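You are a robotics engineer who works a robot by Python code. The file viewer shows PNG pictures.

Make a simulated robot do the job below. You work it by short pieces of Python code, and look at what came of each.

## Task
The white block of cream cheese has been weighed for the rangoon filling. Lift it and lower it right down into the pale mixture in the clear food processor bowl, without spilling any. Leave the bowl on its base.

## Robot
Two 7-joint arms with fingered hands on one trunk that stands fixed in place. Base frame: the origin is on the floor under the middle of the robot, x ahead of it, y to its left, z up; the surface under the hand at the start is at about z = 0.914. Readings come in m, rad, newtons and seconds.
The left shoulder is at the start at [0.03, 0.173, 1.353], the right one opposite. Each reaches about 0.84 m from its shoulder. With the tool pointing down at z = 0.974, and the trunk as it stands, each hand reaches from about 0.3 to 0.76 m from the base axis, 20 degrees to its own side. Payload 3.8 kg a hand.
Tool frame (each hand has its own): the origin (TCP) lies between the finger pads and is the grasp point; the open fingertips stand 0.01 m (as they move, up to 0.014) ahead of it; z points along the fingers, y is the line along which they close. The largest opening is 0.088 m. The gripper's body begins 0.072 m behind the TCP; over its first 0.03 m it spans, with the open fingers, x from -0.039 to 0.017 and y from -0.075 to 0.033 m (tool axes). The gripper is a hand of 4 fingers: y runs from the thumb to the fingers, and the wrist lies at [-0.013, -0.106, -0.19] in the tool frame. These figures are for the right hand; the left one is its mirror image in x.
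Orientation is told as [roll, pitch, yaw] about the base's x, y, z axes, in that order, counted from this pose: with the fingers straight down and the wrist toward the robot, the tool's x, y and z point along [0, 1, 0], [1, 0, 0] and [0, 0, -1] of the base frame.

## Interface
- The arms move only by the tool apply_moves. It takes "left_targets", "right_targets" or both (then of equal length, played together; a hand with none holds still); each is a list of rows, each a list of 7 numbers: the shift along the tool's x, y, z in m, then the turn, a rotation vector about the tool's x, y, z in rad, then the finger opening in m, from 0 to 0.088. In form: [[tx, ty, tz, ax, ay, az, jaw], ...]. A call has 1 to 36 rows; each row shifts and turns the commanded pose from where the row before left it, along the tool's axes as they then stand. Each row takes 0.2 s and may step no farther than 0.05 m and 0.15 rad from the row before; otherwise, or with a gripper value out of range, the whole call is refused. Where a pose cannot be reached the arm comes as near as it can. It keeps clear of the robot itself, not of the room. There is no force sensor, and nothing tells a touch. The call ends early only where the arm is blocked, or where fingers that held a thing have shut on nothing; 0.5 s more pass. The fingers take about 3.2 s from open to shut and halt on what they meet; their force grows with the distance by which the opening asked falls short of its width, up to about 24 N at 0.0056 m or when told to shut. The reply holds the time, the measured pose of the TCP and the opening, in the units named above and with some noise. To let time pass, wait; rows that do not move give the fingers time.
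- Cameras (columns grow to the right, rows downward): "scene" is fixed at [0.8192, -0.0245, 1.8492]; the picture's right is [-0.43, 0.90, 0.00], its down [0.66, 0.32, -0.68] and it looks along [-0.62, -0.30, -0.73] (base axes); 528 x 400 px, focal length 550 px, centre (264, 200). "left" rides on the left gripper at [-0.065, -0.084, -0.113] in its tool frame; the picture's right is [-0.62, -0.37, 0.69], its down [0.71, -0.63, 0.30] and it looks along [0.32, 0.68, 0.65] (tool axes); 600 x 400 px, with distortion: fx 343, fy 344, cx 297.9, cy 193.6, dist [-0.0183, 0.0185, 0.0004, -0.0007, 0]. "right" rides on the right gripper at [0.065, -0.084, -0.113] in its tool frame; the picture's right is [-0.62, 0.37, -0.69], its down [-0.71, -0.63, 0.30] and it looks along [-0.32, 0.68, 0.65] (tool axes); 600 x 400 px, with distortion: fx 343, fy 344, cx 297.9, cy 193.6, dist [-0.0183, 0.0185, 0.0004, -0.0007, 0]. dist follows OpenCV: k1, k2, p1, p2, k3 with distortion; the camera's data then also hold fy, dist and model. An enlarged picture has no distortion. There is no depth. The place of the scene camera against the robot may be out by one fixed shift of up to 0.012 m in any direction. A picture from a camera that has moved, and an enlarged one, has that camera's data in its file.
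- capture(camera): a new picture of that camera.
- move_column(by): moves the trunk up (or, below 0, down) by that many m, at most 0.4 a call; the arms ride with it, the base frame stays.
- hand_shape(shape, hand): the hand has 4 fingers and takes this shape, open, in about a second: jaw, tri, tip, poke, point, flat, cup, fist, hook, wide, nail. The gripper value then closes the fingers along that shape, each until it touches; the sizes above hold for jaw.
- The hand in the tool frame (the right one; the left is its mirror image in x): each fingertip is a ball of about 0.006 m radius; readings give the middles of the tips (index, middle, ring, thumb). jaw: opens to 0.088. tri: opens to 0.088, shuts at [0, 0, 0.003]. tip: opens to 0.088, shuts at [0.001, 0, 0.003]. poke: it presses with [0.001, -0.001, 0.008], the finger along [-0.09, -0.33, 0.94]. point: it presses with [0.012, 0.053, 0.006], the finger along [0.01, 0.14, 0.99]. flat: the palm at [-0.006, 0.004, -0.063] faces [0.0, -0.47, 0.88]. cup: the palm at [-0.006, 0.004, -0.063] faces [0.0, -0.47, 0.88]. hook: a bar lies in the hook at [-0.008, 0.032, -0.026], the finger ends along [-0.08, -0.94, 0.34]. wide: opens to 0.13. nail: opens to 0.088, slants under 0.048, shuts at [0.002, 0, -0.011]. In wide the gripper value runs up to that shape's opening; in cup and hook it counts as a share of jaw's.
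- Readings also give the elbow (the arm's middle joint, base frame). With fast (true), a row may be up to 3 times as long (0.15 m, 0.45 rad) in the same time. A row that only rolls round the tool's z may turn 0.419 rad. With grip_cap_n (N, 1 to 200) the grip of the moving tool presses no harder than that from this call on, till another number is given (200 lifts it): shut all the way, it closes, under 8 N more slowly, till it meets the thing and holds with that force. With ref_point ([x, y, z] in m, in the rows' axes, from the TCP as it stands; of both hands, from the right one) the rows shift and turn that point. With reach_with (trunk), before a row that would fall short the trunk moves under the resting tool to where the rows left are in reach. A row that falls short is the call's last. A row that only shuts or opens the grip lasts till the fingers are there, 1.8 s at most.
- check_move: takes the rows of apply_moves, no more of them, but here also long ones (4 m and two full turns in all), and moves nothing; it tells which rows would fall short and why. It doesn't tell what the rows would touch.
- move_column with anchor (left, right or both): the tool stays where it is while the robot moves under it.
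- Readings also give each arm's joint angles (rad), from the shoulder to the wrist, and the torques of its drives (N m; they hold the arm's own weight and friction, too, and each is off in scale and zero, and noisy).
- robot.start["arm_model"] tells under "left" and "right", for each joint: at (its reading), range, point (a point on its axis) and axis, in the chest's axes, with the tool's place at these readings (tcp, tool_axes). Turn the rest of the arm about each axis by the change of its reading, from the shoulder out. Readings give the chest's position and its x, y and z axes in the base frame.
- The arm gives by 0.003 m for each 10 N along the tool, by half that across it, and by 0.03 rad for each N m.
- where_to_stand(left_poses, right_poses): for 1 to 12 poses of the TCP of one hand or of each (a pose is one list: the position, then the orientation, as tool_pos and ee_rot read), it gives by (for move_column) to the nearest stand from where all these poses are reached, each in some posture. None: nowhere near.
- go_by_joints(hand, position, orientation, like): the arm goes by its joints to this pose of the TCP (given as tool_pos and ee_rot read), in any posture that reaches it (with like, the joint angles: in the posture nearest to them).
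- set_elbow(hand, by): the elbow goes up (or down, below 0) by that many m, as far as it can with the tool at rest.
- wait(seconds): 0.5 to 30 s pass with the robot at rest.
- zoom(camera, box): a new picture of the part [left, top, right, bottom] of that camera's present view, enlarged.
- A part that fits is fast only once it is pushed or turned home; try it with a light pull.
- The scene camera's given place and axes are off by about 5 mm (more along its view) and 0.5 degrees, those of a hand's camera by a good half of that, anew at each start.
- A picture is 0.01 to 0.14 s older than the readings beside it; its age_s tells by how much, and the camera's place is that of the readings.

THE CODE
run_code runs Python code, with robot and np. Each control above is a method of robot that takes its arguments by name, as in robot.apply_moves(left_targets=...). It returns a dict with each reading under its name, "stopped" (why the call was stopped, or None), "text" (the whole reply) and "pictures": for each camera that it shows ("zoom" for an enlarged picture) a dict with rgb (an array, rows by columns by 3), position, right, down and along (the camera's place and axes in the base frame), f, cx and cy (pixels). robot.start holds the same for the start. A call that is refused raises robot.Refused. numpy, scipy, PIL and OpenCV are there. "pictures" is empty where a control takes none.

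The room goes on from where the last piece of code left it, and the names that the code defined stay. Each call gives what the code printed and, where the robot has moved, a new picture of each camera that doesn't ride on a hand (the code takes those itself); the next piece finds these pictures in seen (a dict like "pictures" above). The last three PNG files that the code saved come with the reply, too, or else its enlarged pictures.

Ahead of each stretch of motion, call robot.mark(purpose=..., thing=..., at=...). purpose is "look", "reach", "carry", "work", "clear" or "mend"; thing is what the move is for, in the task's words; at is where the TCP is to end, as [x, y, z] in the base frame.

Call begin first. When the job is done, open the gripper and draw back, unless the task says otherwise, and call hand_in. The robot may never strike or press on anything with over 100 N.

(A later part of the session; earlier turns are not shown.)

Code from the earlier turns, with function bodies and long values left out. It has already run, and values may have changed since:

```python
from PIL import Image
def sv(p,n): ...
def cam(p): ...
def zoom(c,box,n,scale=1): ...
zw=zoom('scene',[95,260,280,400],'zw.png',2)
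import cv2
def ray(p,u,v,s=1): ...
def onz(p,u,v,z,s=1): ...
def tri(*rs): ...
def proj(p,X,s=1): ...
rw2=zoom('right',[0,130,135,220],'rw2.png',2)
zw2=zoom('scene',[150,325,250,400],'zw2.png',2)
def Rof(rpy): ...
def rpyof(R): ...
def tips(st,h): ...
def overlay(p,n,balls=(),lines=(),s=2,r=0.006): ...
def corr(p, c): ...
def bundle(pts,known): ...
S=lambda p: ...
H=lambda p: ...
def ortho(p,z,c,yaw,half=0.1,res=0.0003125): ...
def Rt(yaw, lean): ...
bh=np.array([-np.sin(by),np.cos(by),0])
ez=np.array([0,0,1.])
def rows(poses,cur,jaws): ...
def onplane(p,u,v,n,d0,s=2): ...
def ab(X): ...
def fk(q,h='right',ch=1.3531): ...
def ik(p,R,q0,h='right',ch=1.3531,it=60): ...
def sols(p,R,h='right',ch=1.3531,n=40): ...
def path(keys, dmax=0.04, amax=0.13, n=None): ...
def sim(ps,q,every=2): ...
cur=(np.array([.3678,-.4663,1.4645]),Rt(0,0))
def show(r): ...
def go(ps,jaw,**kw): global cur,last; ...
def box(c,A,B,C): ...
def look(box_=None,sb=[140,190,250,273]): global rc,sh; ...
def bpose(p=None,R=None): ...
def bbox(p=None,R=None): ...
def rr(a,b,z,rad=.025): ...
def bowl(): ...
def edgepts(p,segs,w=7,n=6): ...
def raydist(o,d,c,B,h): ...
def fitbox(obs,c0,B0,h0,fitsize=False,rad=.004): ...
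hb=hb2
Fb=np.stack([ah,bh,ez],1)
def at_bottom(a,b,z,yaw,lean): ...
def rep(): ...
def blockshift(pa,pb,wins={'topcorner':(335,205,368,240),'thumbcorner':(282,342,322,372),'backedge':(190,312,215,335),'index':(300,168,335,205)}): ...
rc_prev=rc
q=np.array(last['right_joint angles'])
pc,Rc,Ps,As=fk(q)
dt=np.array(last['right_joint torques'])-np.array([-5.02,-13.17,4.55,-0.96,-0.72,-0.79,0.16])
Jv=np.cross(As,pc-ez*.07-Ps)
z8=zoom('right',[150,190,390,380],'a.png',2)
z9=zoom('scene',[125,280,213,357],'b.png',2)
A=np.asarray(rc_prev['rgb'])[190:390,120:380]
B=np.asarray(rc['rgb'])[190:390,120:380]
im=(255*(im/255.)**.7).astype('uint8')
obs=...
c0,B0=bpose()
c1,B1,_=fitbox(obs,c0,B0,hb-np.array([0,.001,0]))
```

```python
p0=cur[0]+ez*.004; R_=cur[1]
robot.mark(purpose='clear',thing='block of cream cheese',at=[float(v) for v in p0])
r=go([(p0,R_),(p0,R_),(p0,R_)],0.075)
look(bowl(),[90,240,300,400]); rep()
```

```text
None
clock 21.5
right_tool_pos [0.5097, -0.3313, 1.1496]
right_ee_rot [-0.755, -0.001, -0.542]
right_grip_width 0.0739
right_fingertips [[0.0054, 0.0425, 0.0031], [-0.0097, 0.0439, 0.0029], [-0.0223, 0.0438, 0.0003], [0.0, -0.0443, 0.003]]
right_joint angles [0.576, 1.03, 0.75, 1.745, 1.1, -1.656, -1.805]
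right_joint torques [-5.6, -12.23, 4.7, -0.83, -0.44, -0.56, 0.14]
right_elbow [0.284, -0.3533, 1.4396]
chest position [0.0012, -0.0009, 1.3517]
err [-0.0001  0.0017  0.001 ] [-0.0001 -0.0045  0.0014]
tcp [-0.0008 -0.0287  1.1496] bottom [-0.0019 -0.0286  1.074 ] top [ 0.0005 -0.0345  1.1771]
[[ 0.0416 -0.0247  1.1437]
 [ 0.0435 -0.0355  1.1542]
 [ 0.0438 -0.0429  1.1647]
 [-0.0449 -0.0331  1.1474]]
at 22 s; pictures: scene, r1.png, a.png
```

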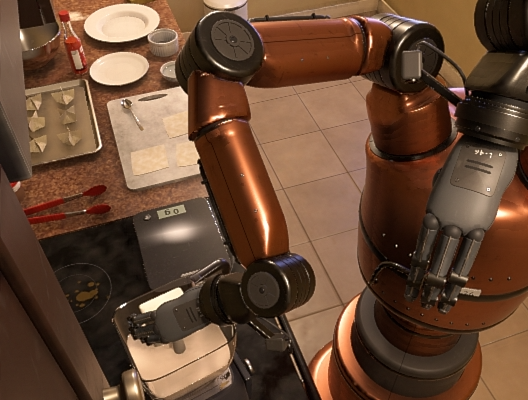

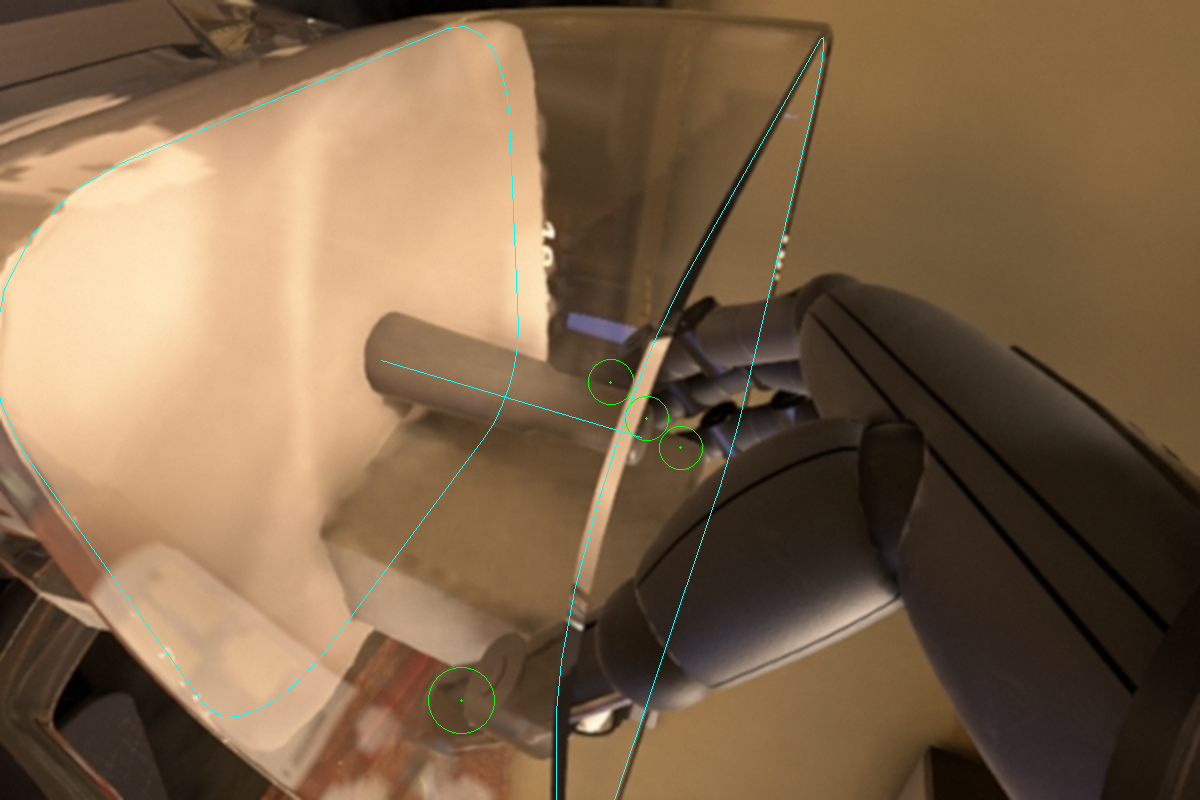

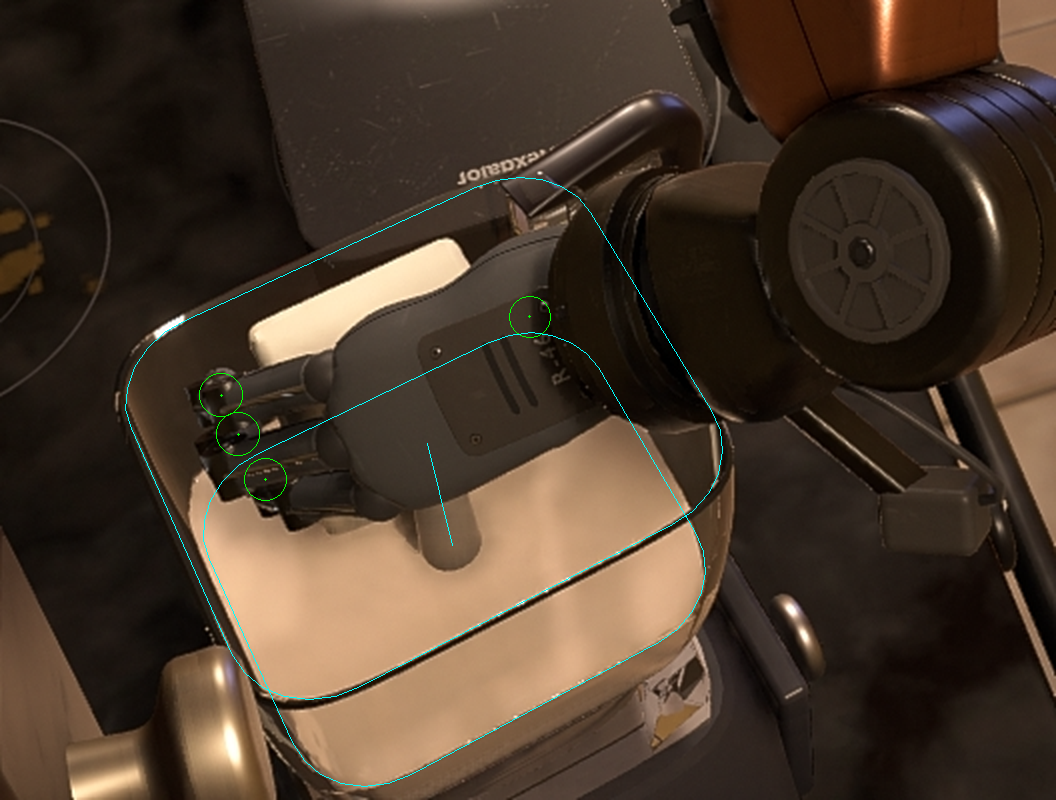

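```python
p0=cur[0]; end=np.array([.46,-.35,1.32])
ps=[(p0+ez*h+bh*h*.25,cur[1]) for h in (.008,.022,.04,.06)]
ps+=path([[*ps[-1][0],-31,43],[*(ps[-1][0]+np.array([-.012,-.004,.055])),-31,39],[*end,-31,28]],dmax=.03)
jw=[.075]*4+[.088]*(len(ps)-4)
chk=robot.check_move(right_targets=rows(ps,cur,jw))['text']; print(chk); assert chk.startswith('every row')
robot.mark(purpose='clear',thing='food processor bowl',at=[float(v) for v in end])
r=go(ps,jw)
look(bowl(),[95,260,280,400])
zf=zoom('scene',[95,260,280,400],'b.png',2)
```

```text
every row is in reach
right fingertips at the last pose, as now bent (base frame): [[0.498, -0.369, 1.315], [0.493, -0.38, 1.322], [0.487, -0.389, 1.331], [0.421, -0.328, 1.318]]
None
clock 24.0
right_tool_pos [0.4579, -0.348, 1.3219]
right_ee_rot [-0.485, 0.003, -0.537]
right_grip_width 0.0867
right_fingertips [[0.0053, 0.0455, 0.0033], [-0.0088, 0.0487, 0.003], [-0.0233, 0.0498, -0.0001], [0.0002, -0.05, 0.0013]]
right_joint angles [0.929, 0.508, 1.178, 1.955, 1.489, -1.44, -1.948]
right_joint torques [-3.77, -9.46, 4.38, -2.65, -0.49, -0.1, 0.11]
right_elbow [0.1579, -0.3742, 1.5738]
chest position [-0.0005, 0.0009, 1.3536]
err [-0.0021  0.002   0.0019] [ 0.0008  0.0037 -0.005 ]
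b.png (400, 528, 3) {'position': array([ 0.8192, -0.0245,  1.8492]), 'right': array([-0.4343,  0.9008,  0.    ]), 'down': array([ 0.6574,  0.3169, -0.6836]), 'along': array([-0.6158, -0.2969, -0.7298]), 'f': 1568.3, 'cx': 482.3, 'cy': -170.8, 'age_s': 0.116}
at 24 s; pictures: scene, r1.png, a.png, b.png
```

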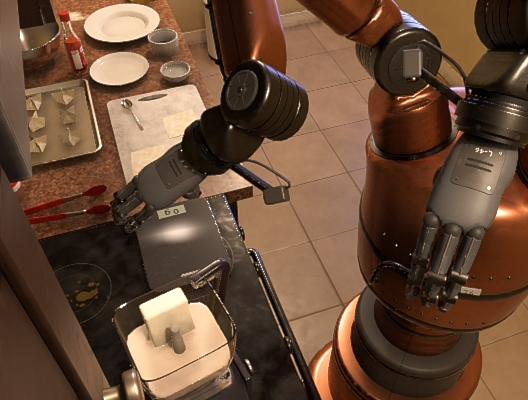

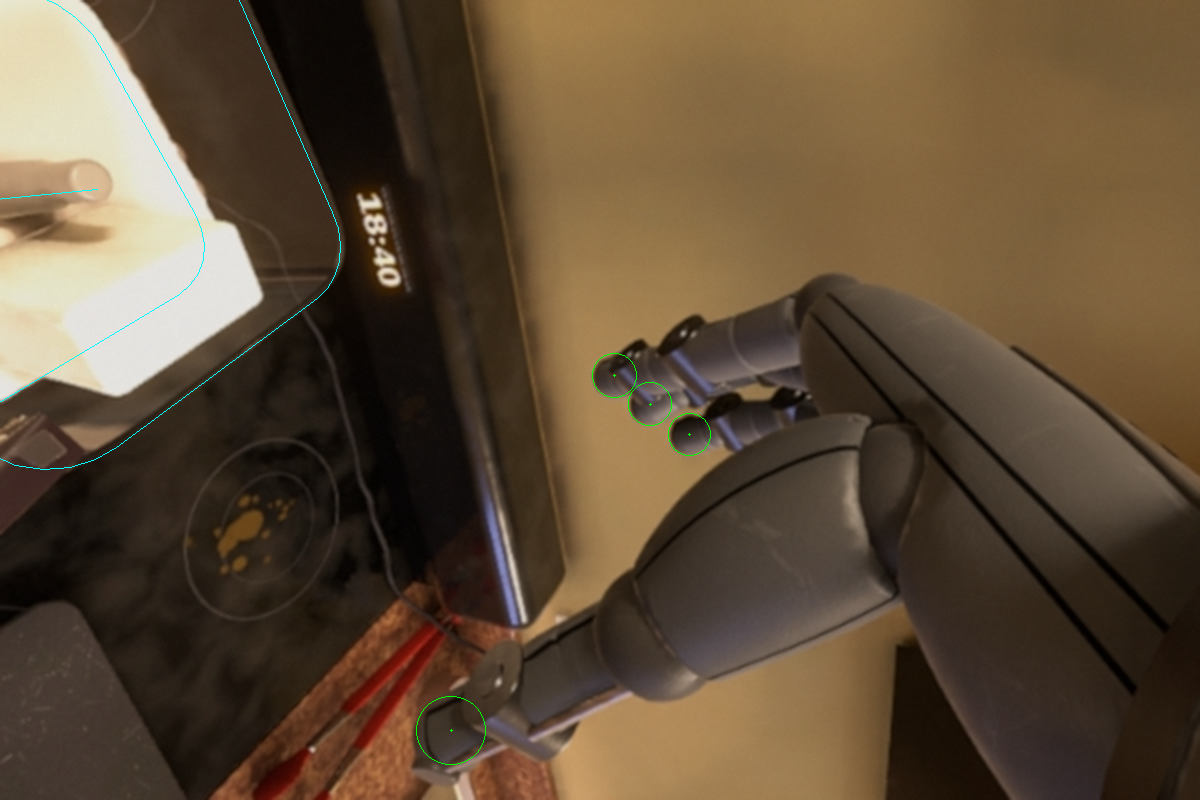

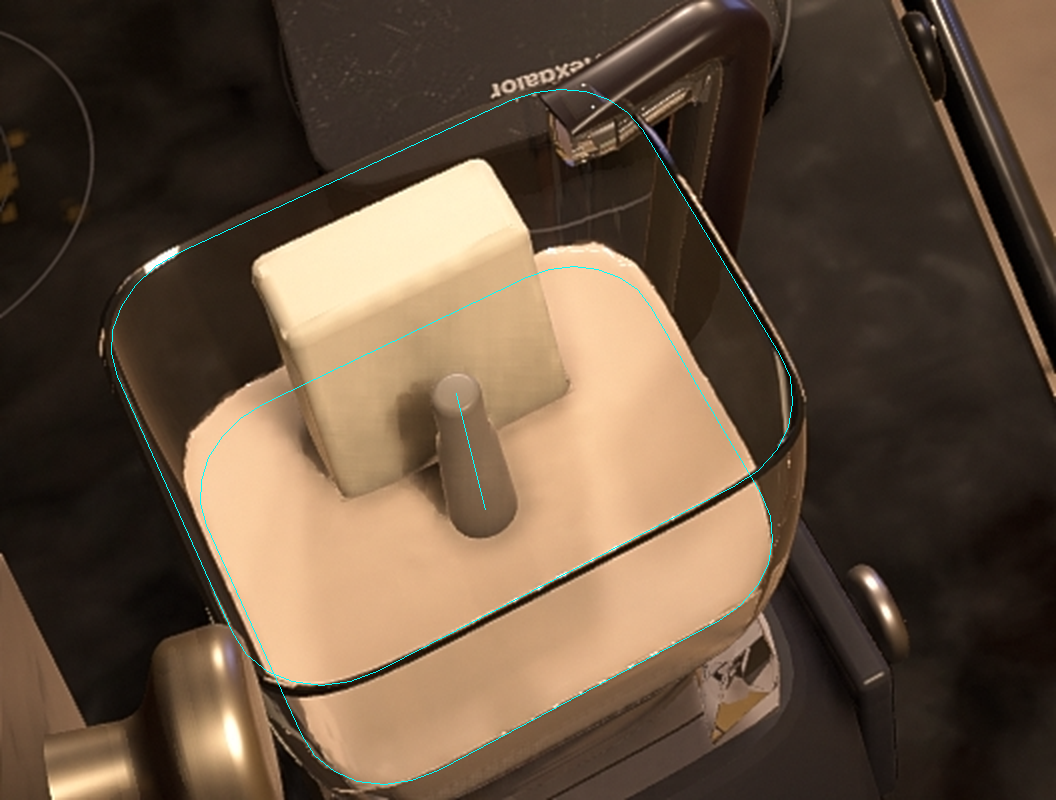

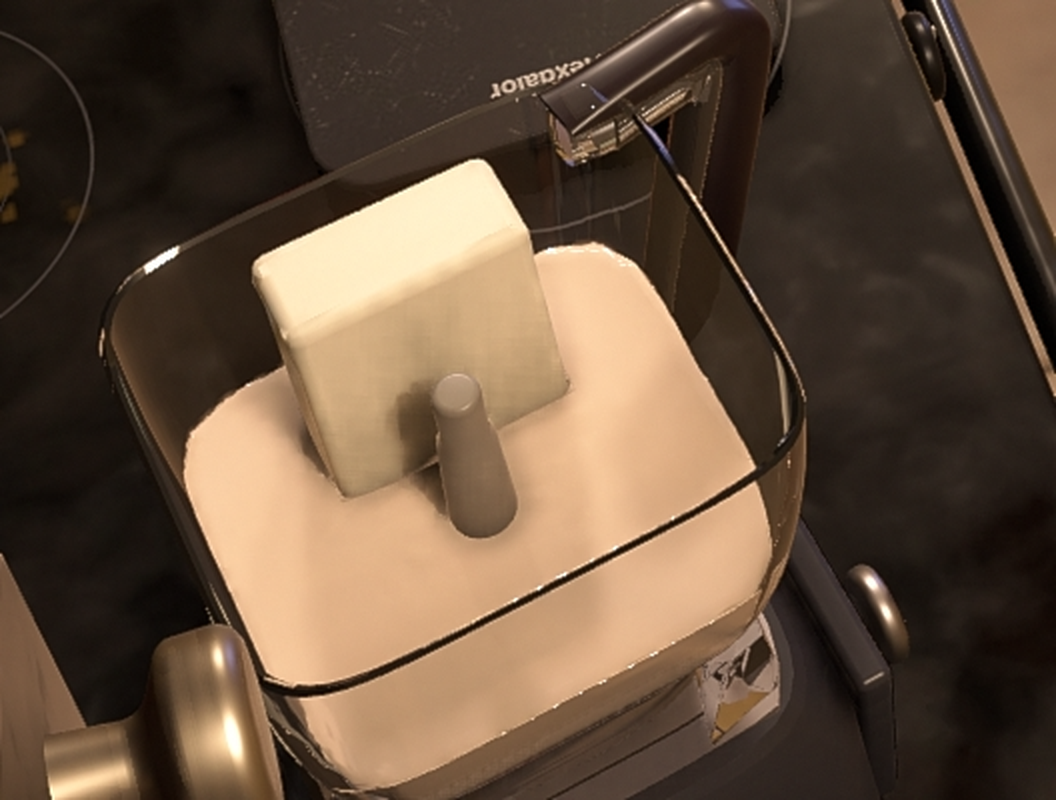

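```python
for a_,b_ in [((254,264),(263,298)),((482,157),(117,396)),((291,337),(228,224)),((526,229),(68,314))]:
    X,e=tri(ray(S(zf),*a_,2),ray(H(rc),*b_,2)); print(ab(X),e)
robot.wait(seconds=1.0)
zg=zoom('scene',[95,260,280,400],'b.png',2)
blockshift(zf,zg,{'top':(115,70,275,180),'handle':(262,20,380,90)}); blockshift(zw,zg,{'handle':(262,20,380,90)})
```

```text
[ 0.0291 -0.0541  1.1695] [0.001, 0.001]
[-0.0326 -0.0535  1.1706] [0.0012, 0.0012]
[ 0.0287 -0.0257  1.174 ] [0.0025, 0.0025]
[-0.0324 -0.0246  1.1765] [0.0013, 0.0013]
b.png (400, 528, 3) {'position': array([ 0.8192, -0.0245,  1.8492]), 'right': array([-0.4343,  0.9008,  0.    ]), 'down': array([ 0.6574,  0.3169, -0.6836]), 'along': array([-0.6158, -0.2969, -0.7298]), 'f': 1568.3, 'cx': 482.3, 'cy': -170.8, 'age_s': 0.12}
top 0.0 0.0 1.0
handle 0.0 0.0 1.0
handle 0.0 0.0 0.97
at 25 s; pictures: scene, b.png
```

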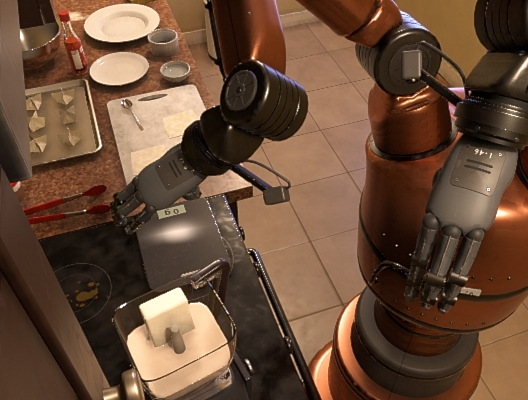

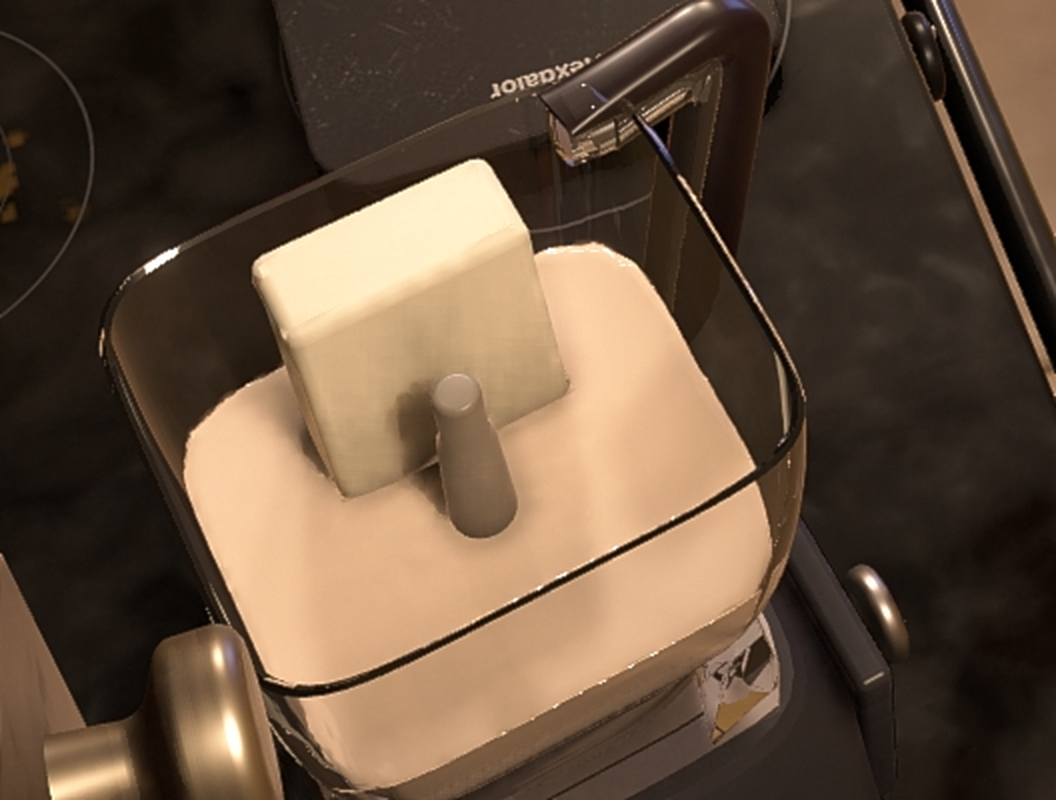

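Request:
hand_in()

```text
Handed in.
```

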